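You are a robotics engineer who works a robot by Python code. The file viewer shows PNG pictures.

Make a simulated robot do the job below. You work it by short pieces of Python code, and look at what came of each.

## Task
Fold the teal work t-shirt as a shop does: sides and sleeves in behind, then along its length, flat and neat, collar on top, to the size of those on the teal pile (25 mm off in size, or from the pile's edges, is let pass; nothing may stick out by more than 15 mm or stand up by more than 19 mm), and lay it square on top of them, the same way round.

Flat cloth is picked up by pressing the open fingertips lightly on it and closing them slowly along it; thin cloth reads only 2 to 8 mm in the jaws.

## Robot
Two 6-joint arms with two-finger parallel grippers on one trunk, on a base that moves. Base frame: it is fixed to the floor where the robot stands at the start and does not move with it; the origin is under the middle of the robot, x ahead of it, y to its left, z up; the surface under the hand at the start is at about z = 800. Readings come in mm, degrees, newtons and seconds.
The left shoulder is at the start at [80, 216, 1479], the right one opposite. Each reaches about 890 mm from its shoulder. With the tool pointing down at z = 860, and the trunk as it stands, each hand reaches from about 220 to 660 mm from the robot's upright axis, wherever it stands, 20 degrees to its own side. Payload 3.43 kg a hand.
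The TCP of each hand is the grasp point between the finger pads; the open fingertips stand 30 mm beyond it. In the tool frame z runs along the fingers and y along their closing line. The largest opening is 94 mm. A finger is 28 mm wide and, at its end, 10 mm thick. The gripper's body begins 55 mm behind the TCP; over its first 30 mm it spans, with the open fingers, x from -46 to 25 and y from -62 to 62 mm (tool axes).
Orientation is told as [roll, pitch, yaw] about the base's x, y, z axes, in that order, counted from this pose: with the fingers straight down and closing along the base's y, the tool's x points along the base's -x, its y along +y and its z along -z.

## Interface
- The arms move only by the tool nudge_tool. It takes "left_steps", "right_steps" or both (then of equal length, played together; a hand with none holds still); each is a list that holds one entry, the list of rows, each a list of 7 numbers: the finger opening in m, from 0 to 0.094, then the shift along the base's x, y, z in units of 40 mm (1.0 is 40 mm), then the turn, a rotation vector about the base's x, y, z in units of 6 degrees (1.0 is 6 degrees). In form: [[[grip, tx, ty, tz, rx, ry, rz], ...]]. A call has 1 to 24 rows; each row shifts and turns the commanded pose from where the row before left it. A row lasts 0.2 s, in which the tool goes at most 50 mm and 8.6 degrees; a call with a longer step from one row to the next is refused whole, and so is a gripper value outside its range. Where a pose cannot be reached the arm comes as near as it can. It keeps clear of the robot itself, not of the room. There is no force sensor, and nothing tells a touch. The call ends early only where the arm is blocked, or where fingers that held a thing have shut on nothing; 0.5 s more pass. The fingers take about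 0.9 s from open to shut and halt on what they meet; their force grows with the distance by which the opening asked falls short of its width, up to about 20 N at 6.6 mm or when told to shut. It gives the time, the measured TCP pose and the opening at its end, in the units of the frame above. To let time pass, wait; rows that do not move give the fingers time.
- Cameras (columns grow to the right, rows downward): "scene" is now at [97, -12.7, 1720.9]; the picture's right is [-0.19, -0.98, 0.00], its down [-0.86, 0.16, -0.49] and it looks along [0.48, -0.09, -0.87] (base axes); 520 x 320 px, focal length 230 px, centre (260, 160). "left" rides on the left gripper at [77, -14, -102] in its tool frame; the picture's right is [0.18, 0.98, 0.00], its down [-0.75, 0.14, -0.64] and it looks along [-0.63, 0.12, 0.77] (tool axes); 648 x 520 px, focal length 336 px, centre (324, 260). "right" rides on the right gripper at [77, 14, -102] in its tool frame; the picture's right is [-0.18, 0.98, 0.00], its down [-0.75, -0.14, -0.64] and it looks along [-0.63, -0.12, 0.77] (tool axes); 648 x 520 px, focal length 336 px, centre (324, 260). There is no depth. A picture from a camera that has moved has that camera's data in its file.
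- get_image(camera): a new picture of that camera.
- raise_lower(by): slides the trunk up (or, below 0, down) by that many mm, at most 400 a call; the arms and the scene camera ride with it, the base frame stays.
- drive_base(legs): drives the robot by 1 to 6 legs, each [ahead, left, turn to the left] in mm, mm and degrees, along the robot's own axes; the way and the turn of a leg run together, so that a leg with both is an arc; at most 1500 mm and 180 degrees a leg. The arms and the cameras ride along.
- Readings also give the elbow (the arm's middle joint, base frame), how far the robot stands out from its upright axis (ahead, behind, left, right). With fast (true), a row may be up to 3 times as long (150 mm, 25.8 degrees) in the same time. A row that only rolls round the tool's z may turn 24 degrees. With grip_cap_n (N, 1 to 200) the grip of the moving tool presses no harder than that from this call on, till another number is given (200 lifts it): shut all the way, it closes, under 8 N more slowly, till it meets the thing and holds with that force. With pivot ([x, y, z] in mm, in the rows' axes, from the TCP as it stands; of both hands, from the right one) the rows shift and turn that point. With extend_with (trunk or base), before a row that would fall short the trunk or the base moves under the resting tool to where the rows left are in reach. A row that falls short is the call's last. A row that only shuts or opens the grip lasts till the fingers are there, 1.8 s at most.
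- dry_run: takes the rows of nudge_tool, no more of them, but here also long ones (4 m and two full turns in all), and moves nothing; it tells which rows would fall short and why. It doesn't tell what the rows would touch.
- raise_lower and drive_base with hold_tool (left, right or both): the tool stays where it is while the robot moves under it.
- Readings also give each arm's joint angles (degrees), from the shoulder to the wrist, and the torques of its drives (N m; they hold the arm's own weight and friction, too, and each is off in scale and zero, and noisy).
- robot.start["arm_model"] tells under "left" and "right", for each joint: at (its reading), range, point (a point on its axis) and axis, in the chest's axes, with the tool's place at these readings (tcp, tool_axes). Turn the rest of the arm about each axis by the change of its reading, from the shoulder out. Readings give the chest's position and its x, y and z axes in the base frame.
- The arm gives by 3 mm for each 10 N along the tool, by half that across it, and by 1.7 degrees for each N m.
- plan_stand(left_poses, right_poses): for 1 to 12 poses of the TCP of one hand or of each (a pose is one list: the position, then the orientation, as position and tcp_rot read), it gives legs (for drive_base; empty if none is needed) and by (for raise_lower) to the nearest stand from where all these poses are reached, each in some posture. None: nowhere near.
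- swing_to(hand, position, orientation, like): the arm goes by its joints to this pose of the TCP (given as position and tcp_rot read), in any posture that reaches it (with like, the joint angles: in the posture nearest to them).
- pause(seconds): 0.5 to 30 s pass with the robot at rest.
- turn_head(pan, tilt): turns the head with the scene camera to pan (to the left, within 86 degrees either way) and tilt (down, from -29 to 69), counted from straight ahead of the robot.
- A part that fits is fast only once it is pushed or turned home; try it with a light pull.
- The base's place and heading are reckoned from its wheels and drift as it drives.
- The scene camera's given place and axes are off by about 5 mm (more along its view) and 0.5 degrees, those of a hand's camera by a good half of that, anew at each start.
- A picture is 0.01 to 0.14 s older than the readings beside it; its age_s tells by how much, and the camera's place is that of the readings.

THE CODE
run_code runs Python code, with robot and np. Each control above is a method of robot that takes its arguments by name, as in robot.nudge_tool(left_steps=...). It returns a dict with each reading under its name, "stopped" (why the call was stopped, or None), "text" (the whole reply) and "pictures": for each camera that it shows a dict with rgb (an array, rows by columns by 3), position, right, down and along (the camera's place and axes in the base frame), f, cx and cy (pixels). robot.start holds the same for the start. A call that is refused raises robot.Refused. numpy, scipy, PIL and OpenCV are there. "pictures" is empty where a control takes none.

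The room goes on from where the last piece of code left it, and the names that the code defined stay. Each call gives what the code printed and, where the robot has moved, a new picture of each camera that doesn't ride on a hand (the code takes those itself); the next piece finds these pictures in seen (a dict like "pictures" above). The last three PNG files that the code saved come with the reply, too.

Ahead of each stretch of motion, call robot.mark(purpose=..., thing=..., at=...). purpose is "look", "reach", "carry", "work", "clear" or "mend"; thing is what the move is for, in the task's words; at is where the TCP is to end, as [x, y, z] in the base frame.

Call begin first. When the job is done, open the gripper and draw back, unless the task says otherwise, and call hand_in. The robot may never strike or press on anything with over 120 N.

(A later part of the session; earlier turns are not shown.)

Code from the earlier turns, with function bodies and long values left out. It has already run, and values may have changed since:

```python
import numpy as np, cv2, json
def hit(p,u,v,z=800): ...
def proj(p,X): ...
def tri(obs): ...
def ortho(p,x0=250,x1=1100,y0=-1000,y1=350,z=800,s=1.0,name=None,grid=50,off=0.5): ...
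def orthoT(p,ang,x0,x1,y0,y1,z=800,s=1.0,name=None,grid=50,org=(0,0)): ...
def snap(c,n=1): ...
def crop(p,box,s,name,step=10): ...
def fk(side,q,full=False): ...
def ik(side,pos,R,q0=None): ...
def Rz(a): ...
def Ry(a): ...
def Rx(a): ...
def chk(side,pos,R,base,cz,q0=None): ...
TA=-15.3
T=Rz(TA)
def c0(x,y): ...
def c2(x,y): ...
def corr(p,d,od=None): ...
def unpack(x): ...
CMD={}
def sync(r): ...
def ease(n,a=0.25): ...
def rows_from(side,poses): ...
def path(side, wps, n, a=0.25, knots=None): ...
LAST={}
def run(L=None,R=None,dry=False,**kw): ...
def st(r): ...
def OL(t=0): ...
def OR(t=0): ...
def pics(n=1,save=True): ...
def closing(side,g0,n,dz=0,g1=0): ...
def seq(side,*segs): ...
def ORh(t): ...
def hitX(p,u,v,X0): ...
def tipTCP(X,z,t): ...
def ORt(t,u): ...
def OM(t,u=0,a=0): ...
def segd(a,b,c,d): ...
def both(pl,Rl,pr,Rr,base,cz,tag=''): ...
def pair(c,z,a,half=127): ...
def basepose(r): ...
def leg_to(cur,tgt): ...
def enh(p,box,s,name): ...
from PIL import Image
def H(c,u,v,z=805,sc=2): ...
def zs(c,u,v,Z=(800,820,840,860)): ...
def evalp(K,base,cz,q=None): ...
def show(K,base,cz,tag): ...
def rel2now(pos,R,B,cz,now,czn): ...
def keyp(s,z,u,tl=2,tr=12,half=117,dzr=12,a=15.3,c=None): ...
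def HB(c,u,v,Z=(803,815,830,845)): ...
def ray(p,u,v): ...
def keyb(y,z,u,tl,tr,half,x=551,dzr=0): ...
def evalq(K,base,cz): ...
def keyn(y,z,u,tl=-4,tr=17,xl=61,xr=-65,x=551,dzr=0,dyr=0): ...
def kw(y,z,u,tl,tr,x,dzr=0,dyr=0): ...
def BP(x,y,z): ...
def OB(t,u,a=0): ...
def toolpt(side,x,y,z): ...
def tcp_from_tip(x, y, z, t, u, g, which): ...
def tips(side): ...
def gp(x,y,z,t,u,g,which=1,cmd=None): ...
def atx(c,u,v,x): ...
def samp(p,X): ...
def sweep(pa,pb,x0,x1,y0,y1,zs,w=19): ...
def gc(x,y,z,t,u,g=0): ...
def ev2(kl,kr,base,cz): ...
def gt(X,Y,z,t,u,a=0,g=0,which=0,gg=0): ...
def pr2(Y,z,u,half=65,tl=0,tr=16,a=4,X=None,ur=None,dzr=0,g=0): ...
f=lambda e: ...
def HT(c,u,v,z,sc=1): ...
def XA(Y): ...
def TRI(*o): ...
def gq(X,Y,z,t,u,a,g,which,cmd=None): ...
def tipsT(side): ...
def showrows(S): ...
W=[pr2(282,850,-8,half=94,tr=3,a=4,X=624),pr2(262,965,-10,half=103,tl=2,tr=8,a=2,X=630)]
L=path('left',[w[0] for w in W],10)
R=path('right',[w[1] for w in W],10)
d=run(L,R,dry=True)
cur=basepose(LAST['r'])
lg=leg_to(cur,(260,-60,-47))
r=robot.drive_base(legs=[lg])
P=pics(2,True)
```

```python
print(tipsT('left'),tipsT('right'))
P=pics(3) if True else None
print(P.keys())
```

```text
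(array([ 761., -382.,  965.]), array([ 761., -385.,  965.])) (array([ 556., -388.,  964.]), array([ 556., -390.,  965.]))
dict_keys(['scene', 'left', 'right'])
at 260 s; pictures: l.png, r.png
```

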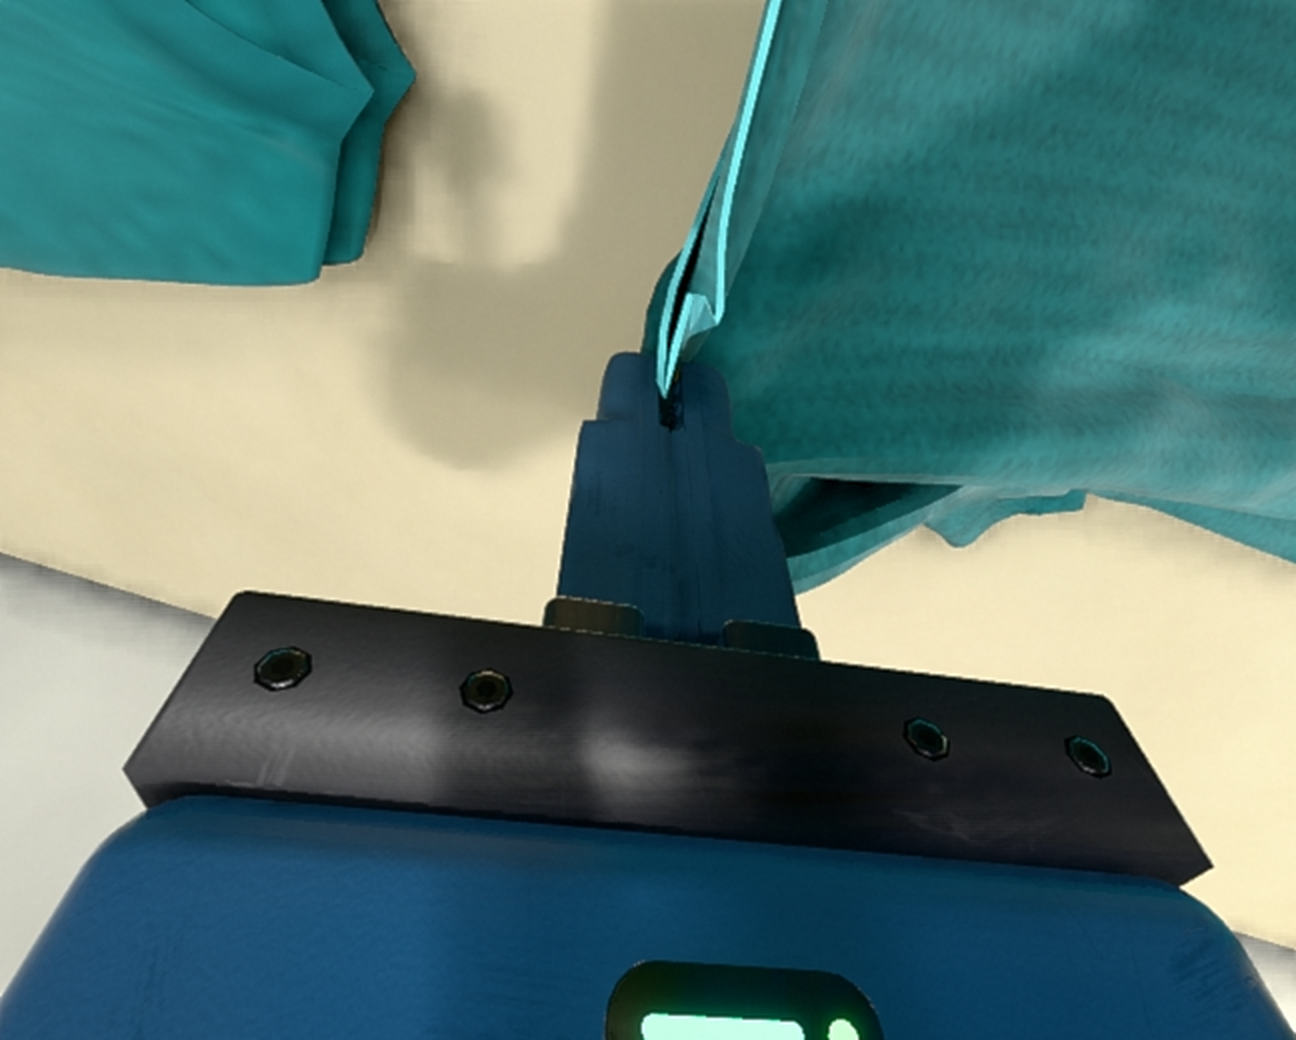

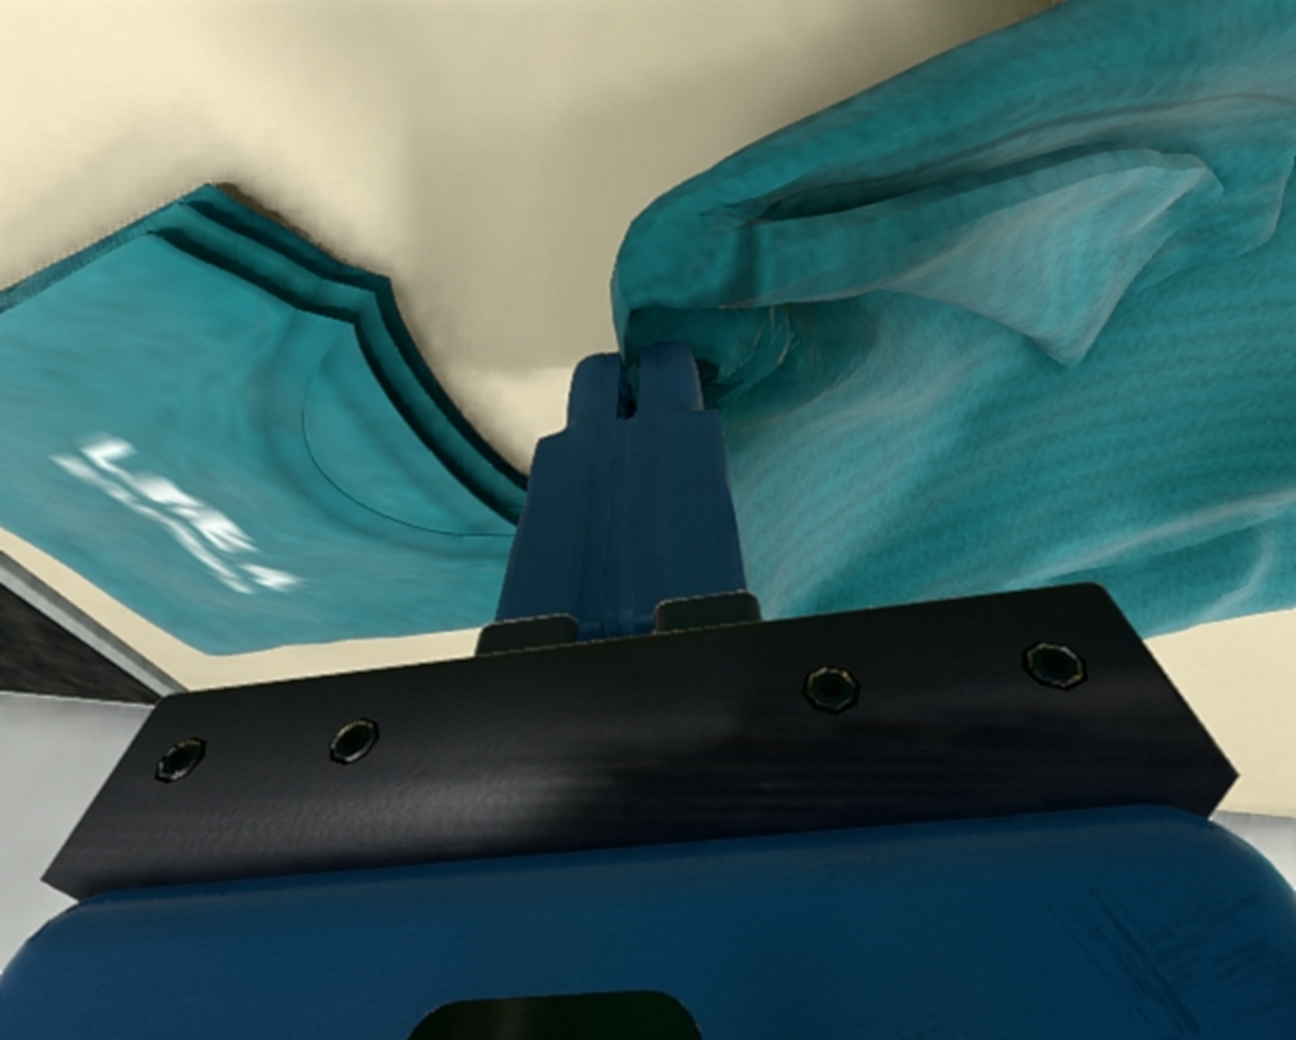

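```python
Image.fromarray(P['scene']['rgb']).resize((1560,960),Image.LANCZOS).save('s.png')
orthoT(P['scene'],TA,400,1100,-700,400,z=805,s=1.2,name='o.png',grid=50)
print(CMD)
print(LAST['r'].keys())
```

```text
{'left': [array([ 632.9, -565.1,  994.3]), array([[-1. ,  0.2, -0. ],
       [ 0.2,  1. , -0.2],
       [-0. , -0.2, -1. ]]), 0.0], 'right': [array([ 430.6, -515.6,  993.8]), array([[-1. ,  0.2,  0.1],
       [ 0.2,  1. , -0.2],
       [-0.1, -0.2, -1. ]]), 0.0]}
dict_keys(['stopped', 'text', 'time', 'left_position', 'left_tcp_rot', 'left_opening', 'left_joint angles', 'left_joint torques', 'left_elbow', 'right_position', 'right_tcp_rot', 'right_opening', 'right_joint angles', 'right_joint torques', 'right_elbow', 'trunk travel left (down, up)', 'robot x, y, heading', 'stands out', 'chest position', 'chest axes', 'head pan, tilt', 'pictures'])
at 260 s; pictures: s.png, o.png
```

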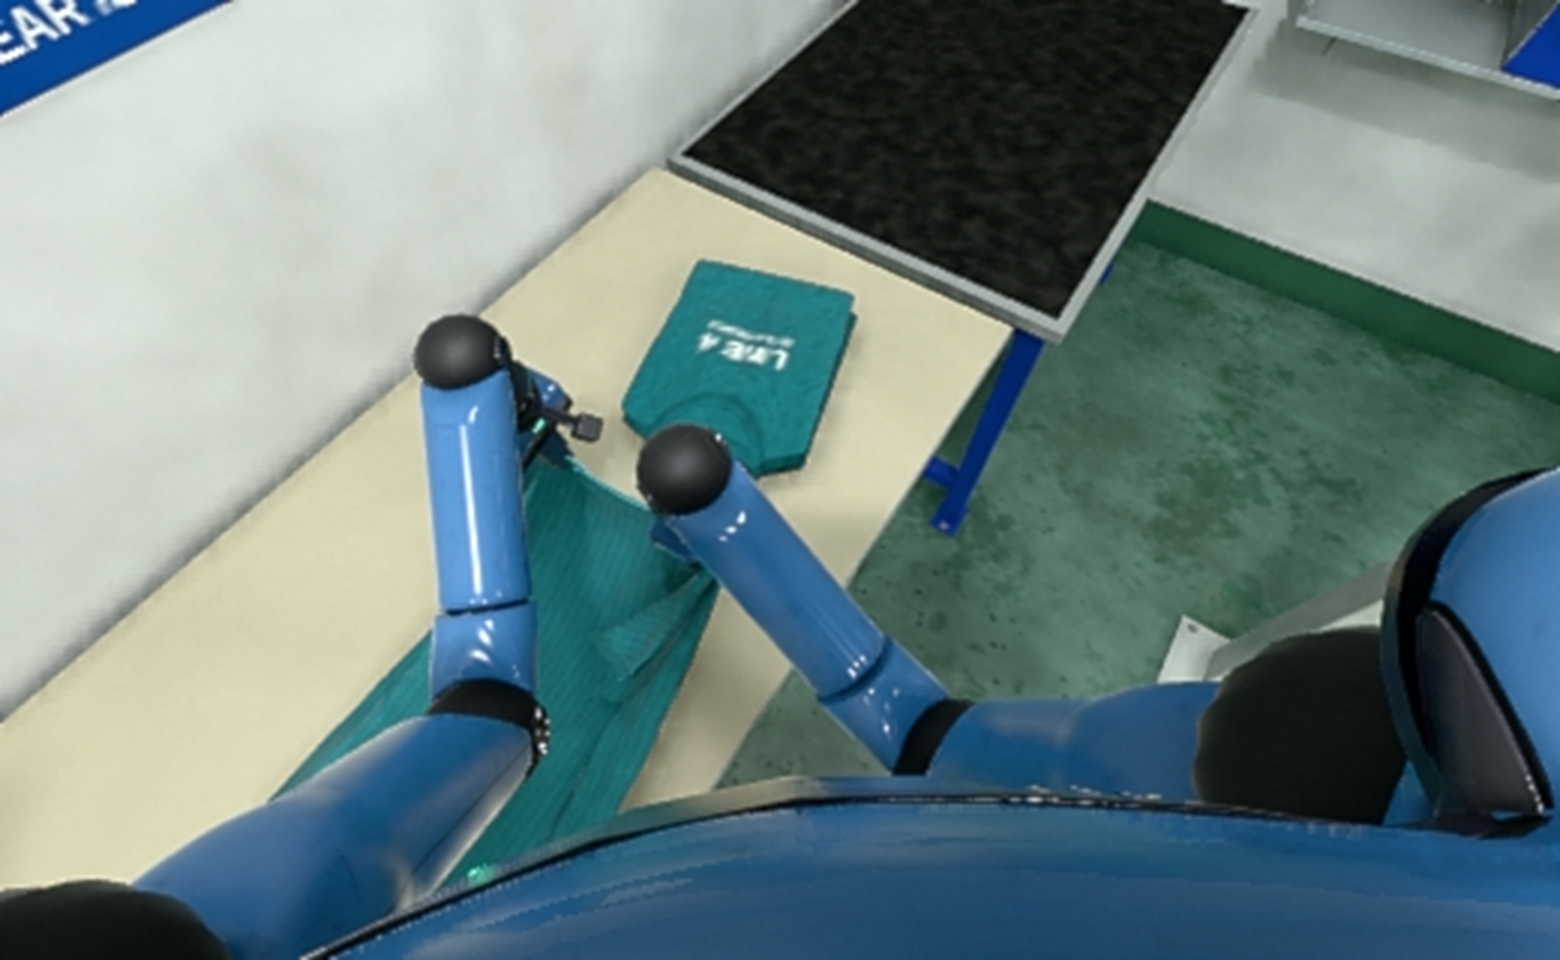

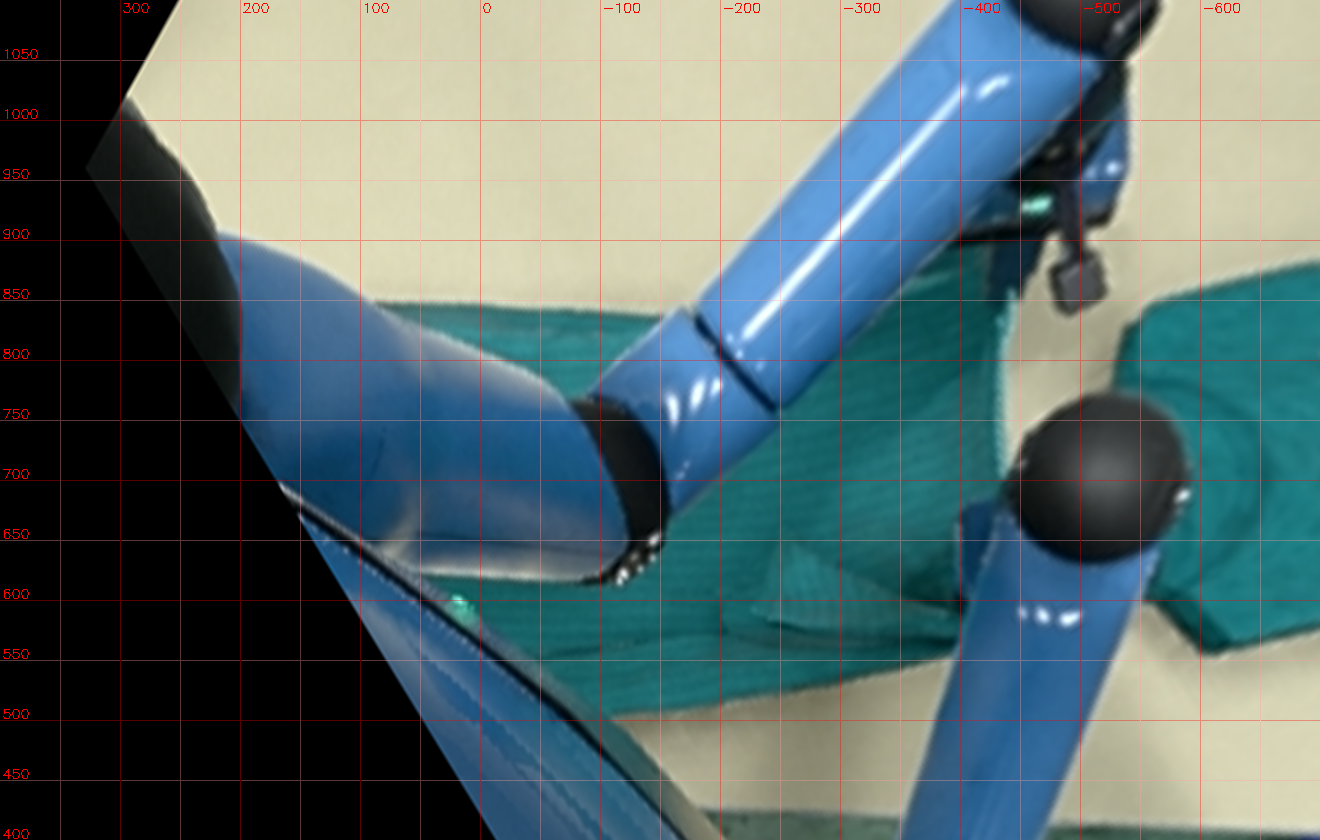

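```python
def pairT(Xc,Y,z,u,half=102.5,tl=2,tr=8,a=1.5,g=0):
    e=Rz(a)@np.array([1.,0,0])
    return gt(Xc+half*e[0],Y+half*e[1],z,tl,u,a,g),gt(Xc-half*e[0],Y-half*e[1],z,tr,u,a,g)
W=[pairT(664,-408,905,0),pairT(664,-424,845,10),pairT(662,-428,812,14)]
L=seq('left',([w[0] for w in W],11));R=seq('right',([w[1] for w in W],11))
r=run(L,R,dry=True)
b=basepose(LAST['r']);print(b)
for w in W: print(f(ev2(w[0],w[1],b,1410)))
```

```text
every row is in reach
[252.6 -77.9 -48.3]
0/0/gap 188 j6 -103 -103 elb 79 101
0/0/gap 198 j6 -93 -95 elb 51 87
0/0/gap 206 j6 -82 -91 elb 26 78
at 260 s; pictures: scene
```

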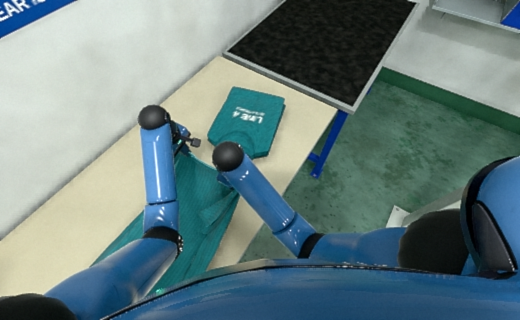

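```python
robot.mark(purpose='mend',thing='teal work t-shirt: lay it face down',at=[float(v) for v in T@W[-1][0][0]])
r=run(L,R)
P=pics(2)
Image.fromarray(P['scene']['rgb']).resize((1560,960),Image.LANCZOS).save('s.png')
```

```text
left [ 763.6 -433.5  841.9] err [ 0.  -0.9  0.8] rot err [ 0.3 -0.1 -0. ] open 3.2 tq [-1.15, 15.43, -1.38, 3.22, -0.05, -0.1, -0.05]
right [ 556.  -439.1  841.4] err [ 0.4 -1.1  0.6] rot err [ 0.1  0.  -0. ] open 2.3 tq [0.8, 11.62, 0.47, 6.78, 0.37, -0.29, -0.02]
t 263.1 chest [ 255.8  -73.4 1410.6]
at 263 s; pictures: scene, l.png, r.png, s.png
```

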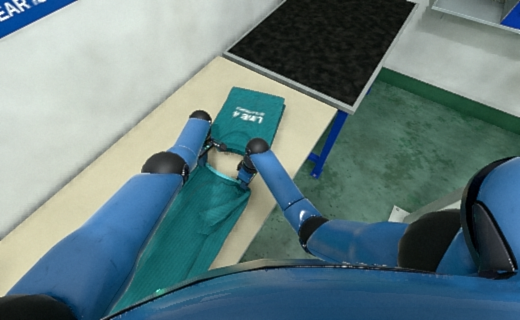

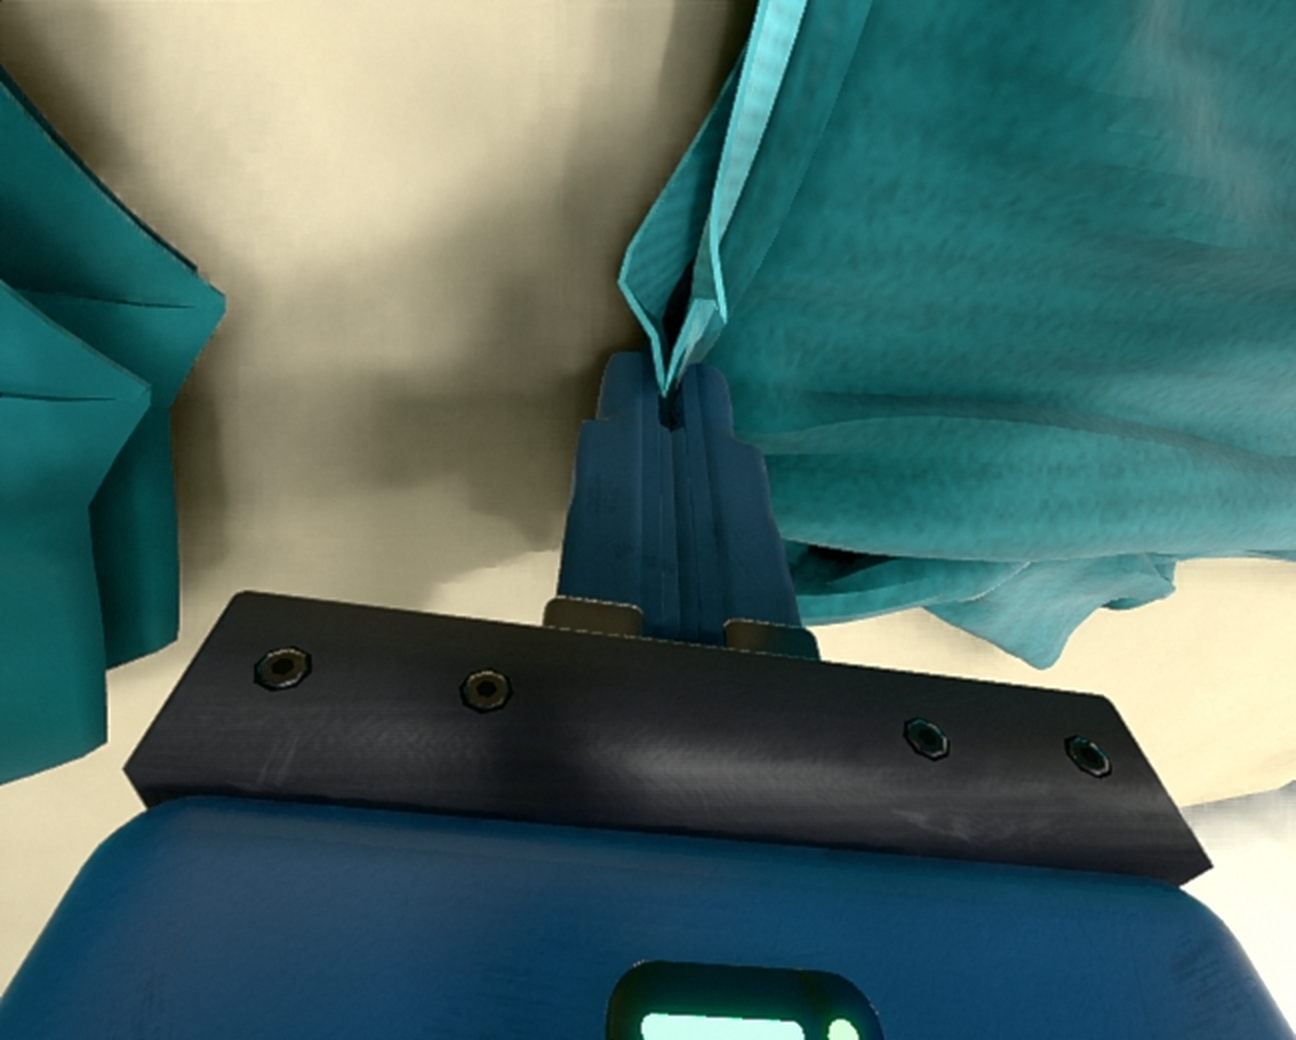

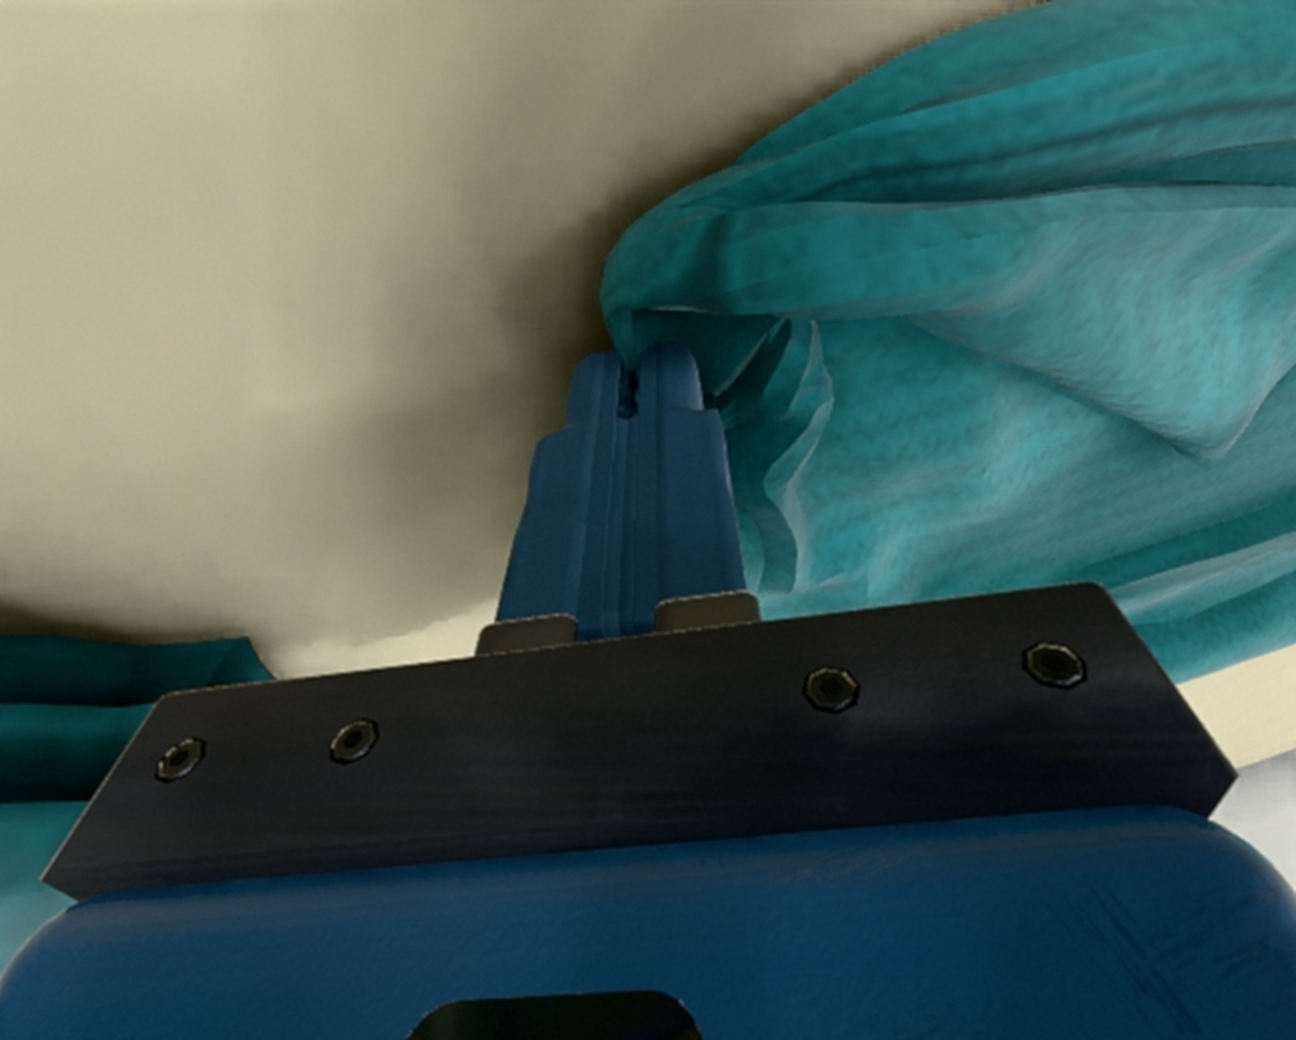

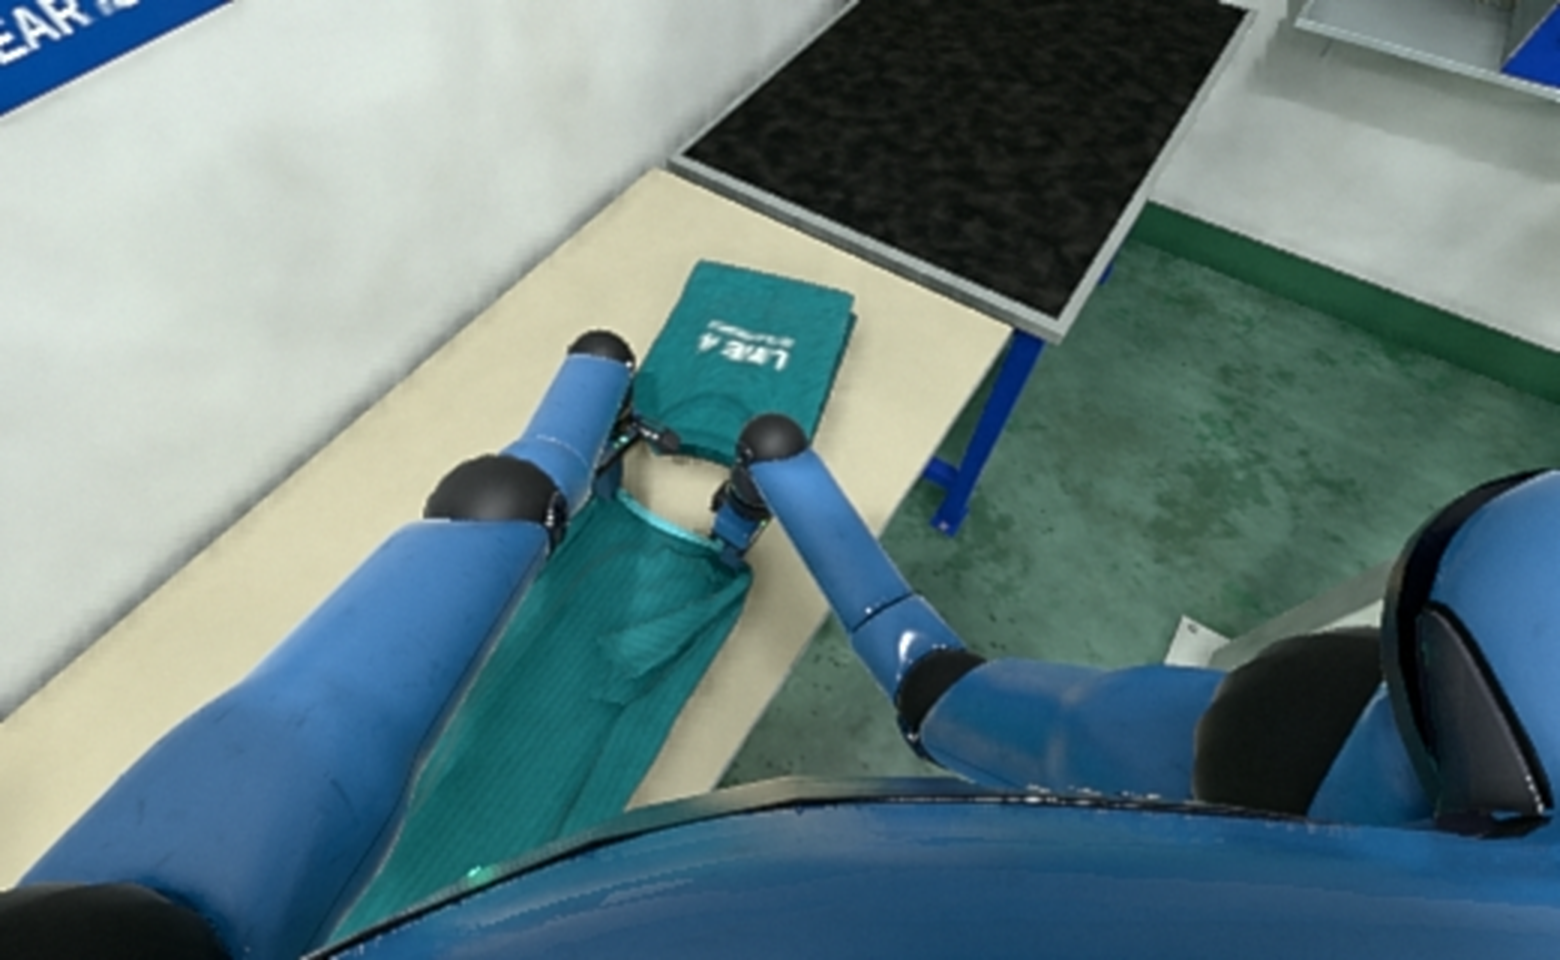

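```python
print(HT('left',222,295,812,2),HT('left',150,388,835,2),HT('left',178,638,805,2),HT('right',248,638,812,2))
print(tipsT('left'),tipsT('right'))
print('far sleeve',HT('left',1045,667,803,2),HT('left',1172,590,803,2),HT('left',820,620,803,2))
print('near sleeve',HT('right',1212,458,812,2))
orthoT(P['scene'],TA,400,1100,-700,400,z=805,s=1.2,name='o.png',grid=50)
```

```text
[ 747. -507.  812.] [ 751. -513.  835.] [ 847. -536.  805.] [ 593. -541.  812.]
(array([ 764., -424.,  813.]), array([ 765., -428.,  812.])) (array([ 560., -431.,  813.]), array([ 560., -433.,  812.]))
far sleeve [ 909. -191.  803.] [ 855. -159.  803.] [ 860. -338.  803.]
near sleeve [ 653. -246.  812.]
at 263 s; pictures: o.png
```

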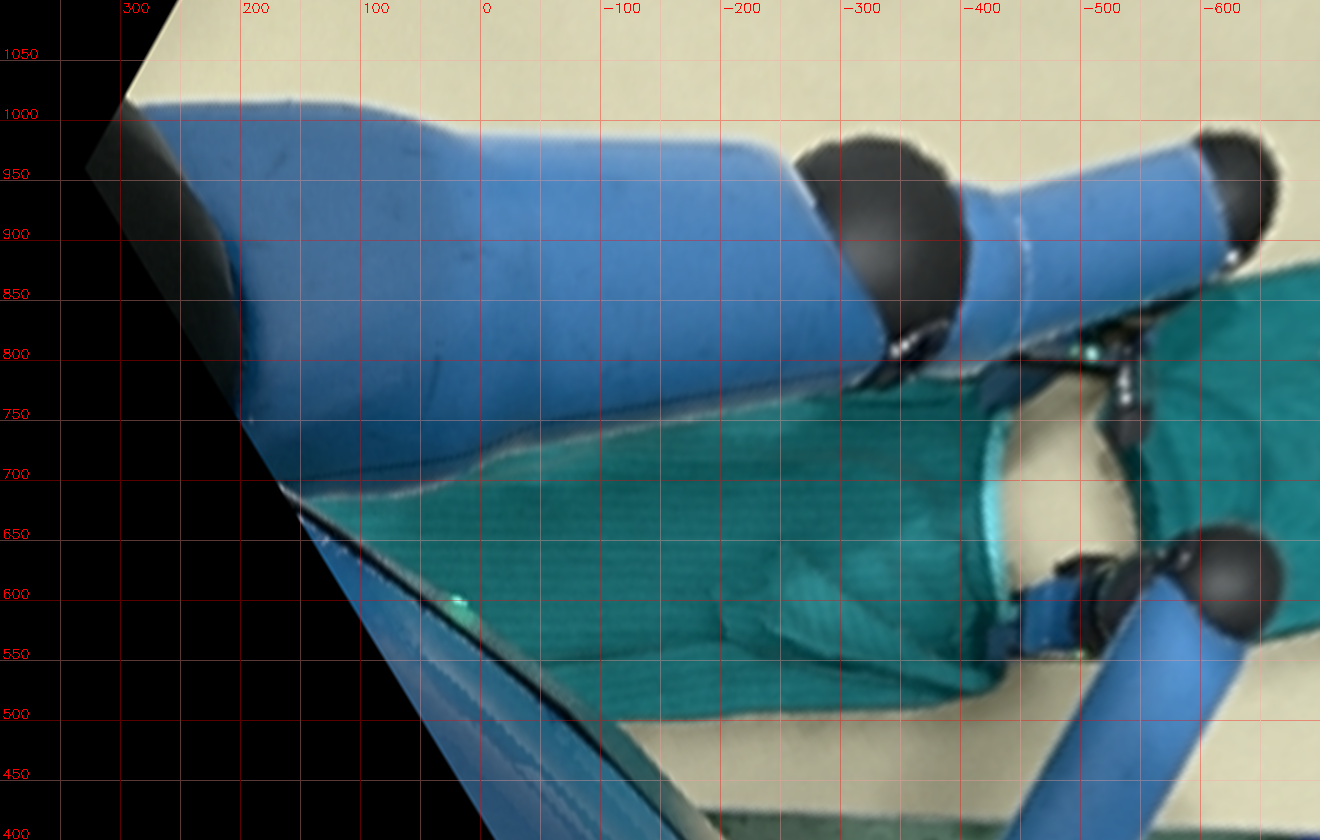

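```python
W1=pairT(662,-440,813,14,g=30);W2=pairT(662,-456,842,10,g=30);W3=pairT(662,-440,900,2,g=30);W4=pairT(662,-370,975,-12,g=30)
L=seq('left',([W1[0]],4,0),([W2[0],W3[0],W4[0]],10));R=seq('right',([W1[1]],4,0),([W2[1],W3[1],W4[1]],10))
r=run(L,R,dry=True)
if 'every row' in r['text']:
    robot.mark(purpose='clear',thing='teal work t-shirt',at=[float(v) for v in T@W4[0][0]])
    r=run(L,R)
    P=pics(2)
    Image.fromarray(P['scene']['rgb']).resize((1560,960),Image.LANCZOS).save('s.png')
```

```text
left hand would fall short: row 3 (row 3: the arm is stretched; short by 5.0 mm and 0.0 degrees; another posture of the arm reaches the last pose; with extend_with the robot looks for a place from which the rows are in reach)
at 263 s; pictures: scene
```

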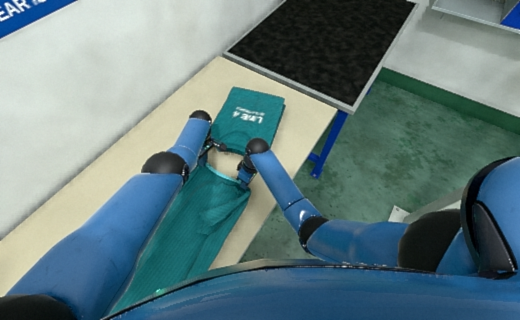

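```python
W1=pairT(662,-440,813,7,g=30);W2=pairT(662,-458,842,2,g=30);W3=pairT(662,-440,900,-4,g=30);W4=pairT(662,-370,975,-14,g=30)
L=seq('left',([W1[0]],4,0),([W2[0],W3[0],W4[0]],10));R=seq('right',([W1[1]],4,0),([W2[1],W3[1],W4[1]],10))
r=run(L,R,dry=True)
if 'every row' in r['text']:
    robot.mark(purpose='clear',thing='teal work t-shirt',at=[float(v) for v in T@W4[0][0]])
    r=run(L,R)
    P=pics(2)
    Image.fromarray(P['scene']['rgb']).resize((1560,960),Image.LANCZOS).save('s.png')
```

```text
every row is in reach
left [ 763.1 -360.9 1003.8] err [-0.1 -0.8 -0.3] rot err [ 0.3 -0.  -0.1] open 30.2 tq [-1.23, 11.37, -1.12, 4.36, -0.01, 0.28, 0.0]
right [ 556.  -366.8 1003.9] err [ 0.8 -1.2  0.1] rot err [ 0.3 -0.1 -0.2] open 29.6 tq [0.94, 11.7, 0.39, 6.98, -0.05, 0.22, -0.01]
t 266.3 chest [ 256.3  -74.2 1410.6]
at 266 s; pictures: scene, l.png, r.png, s.png
```

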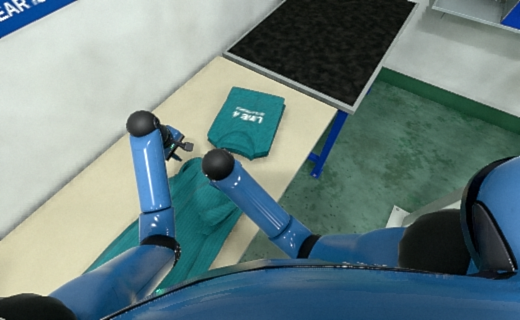

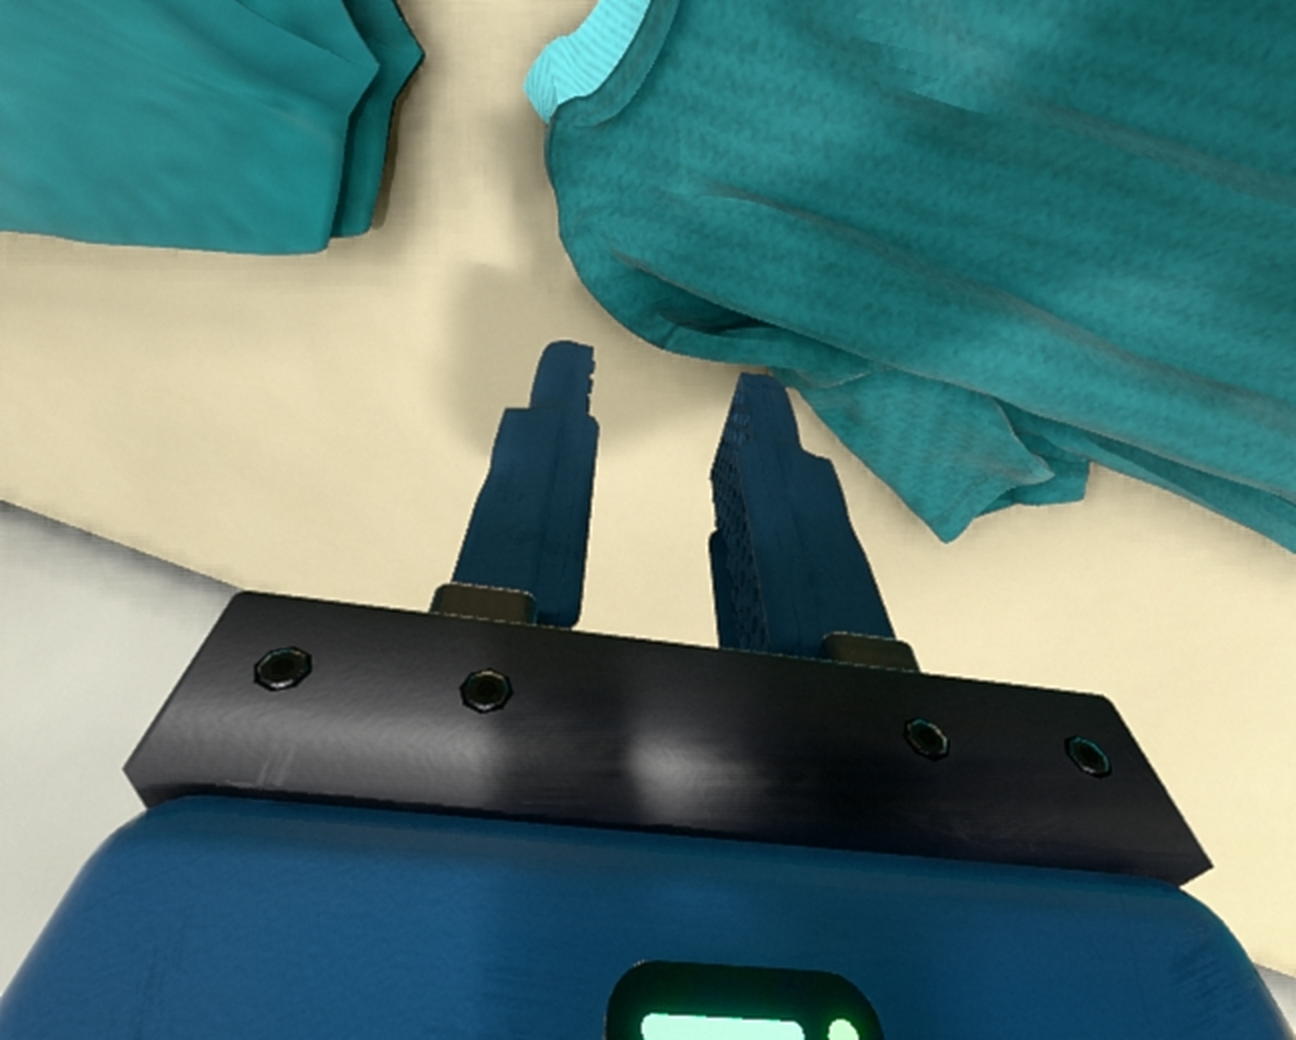

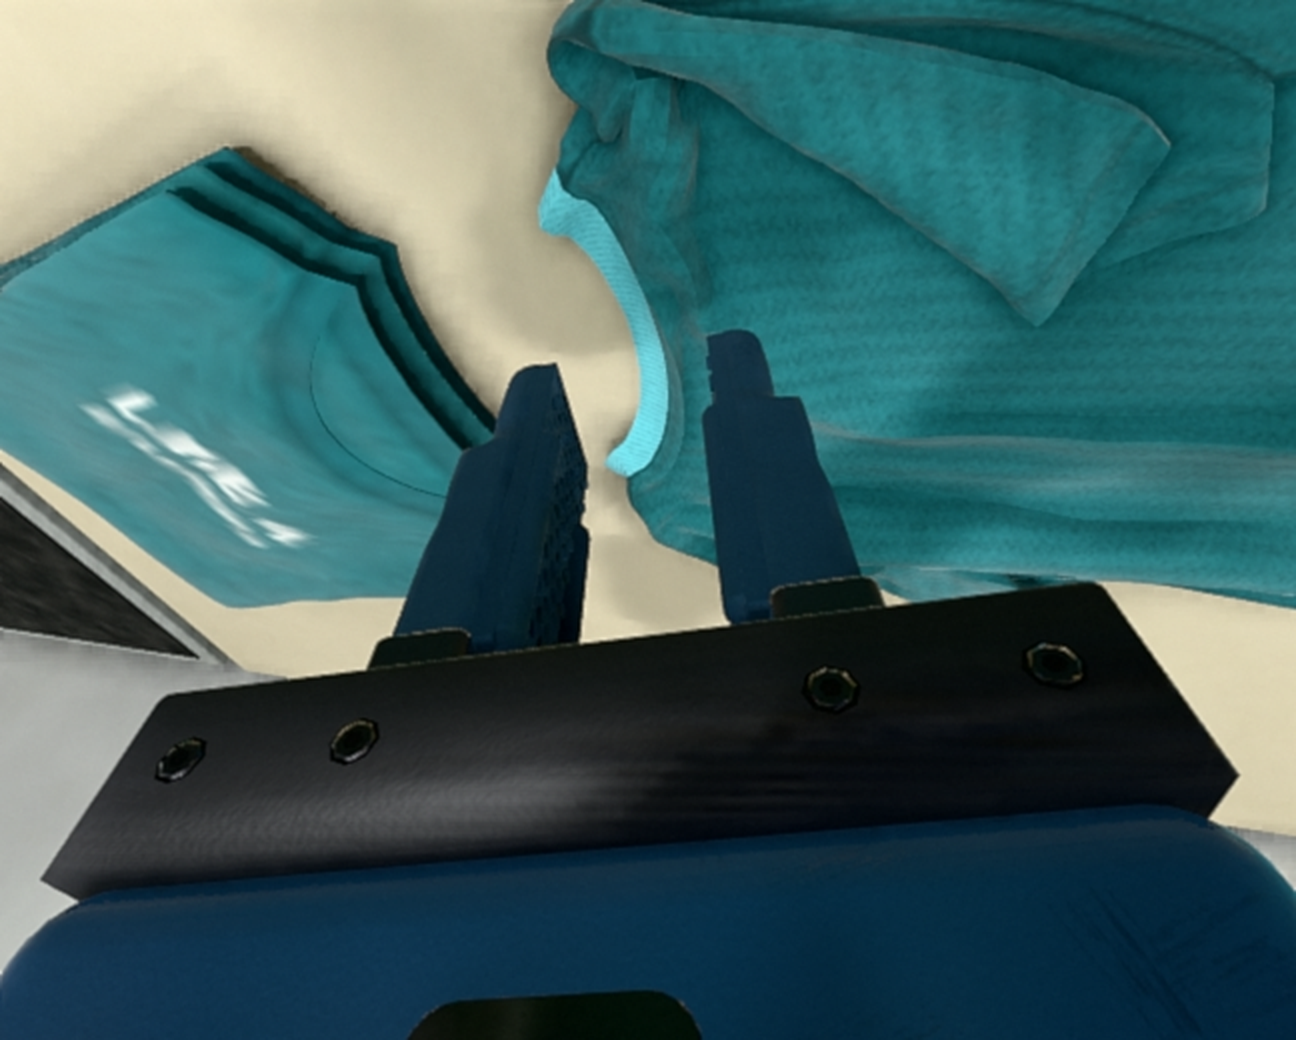

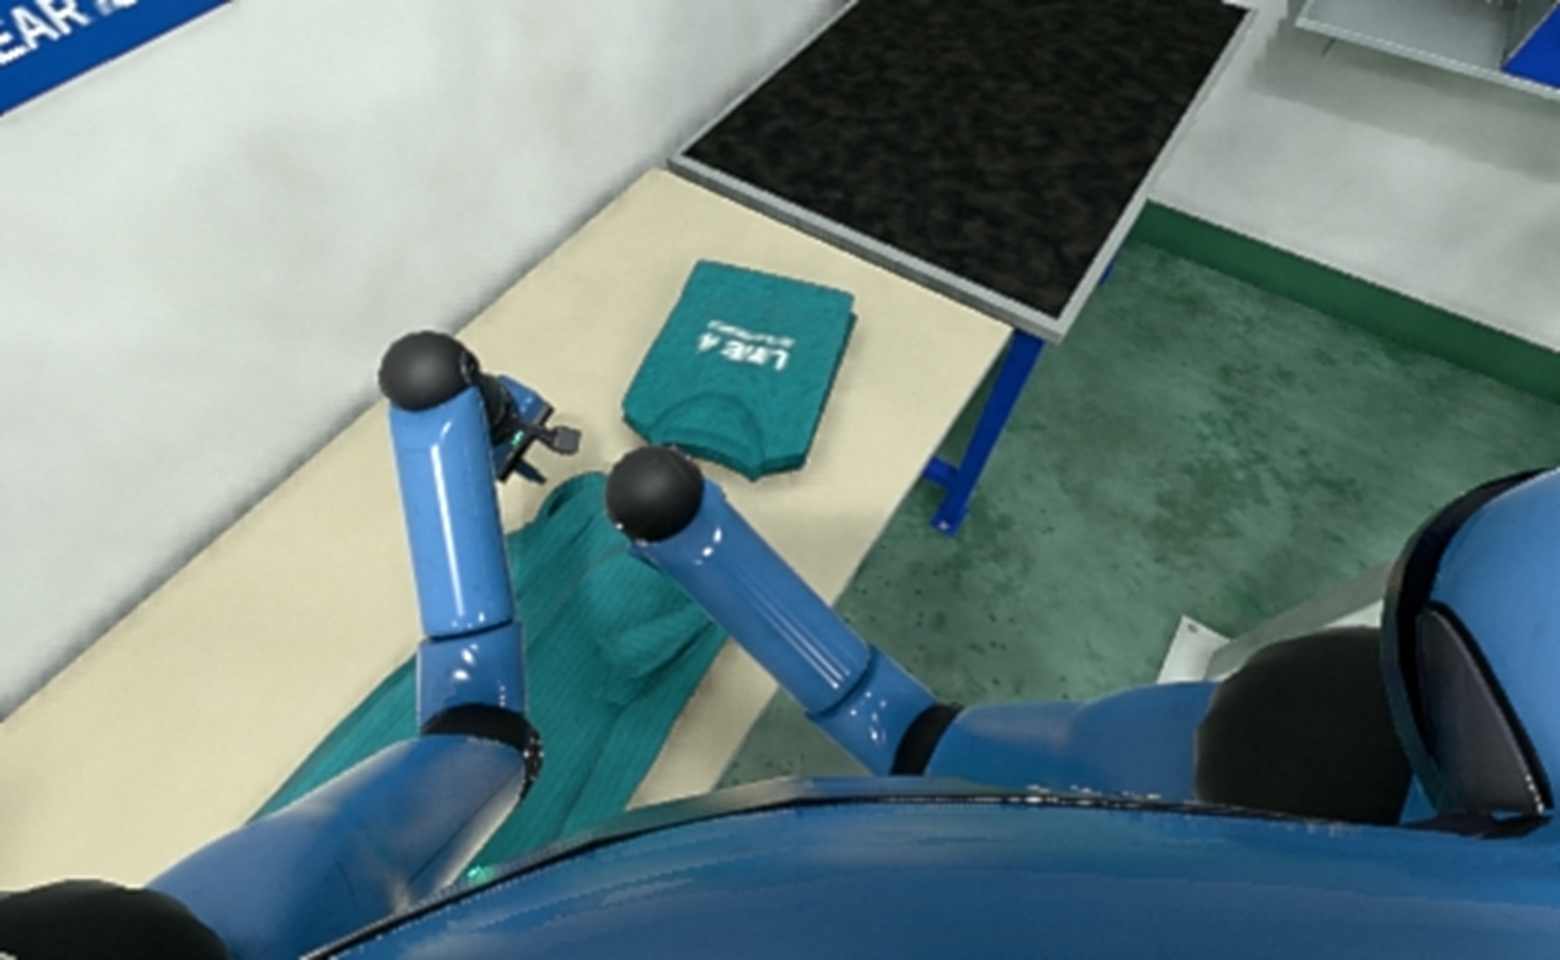

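```python
print(LAST['r']['stands out'])
Pold=P
cur=basepose(LAST['r']);leg=leg_to(cur,(250,-70,0));print(leg)
robot.mark(purpose='reach',thing='far side of the teal work t-shirt',at=[float(v) for v in T@np.array([805,115,1004.])])
r=robot.drive_base(legs=[leg]);LAST['r']=r;sync(r);st(r);print(basepose(r))
r=robot.turn_head(pan=0,tilt=66);LAST['r']=r
P=pics(3)
Image.fromarray(P['scene']['rgb']).resize((1560,960),Image.LANCZOS).save('s.png')
```

```text
[590.0, 410.0, 380.0, 380.0]
[-5.850578237058267, 6.4099040118027295, 48.3]
left [ 803.2  127.9 1003.6] err [0. 0. 0.] rot err [0. 0. 0.] open 30.2 tq [-1.22, 11.72, -1.01, 3.86, 0.01, 0.31, -0.01]
right [ 670.9  -32.7 1003.5] err [0. 0. 0.] rot err [0. 0. 0.] open 29.6 tq [0.74, 10.73, 0.43, 7.35, -0.08, 0.26, 0.0]
t 269.0 chest [ 254.1  -66.2 1410.6]
[255.5 -67.6   1.1]
at 270 s; pictures: scene, l.png, r.png, s.png
```

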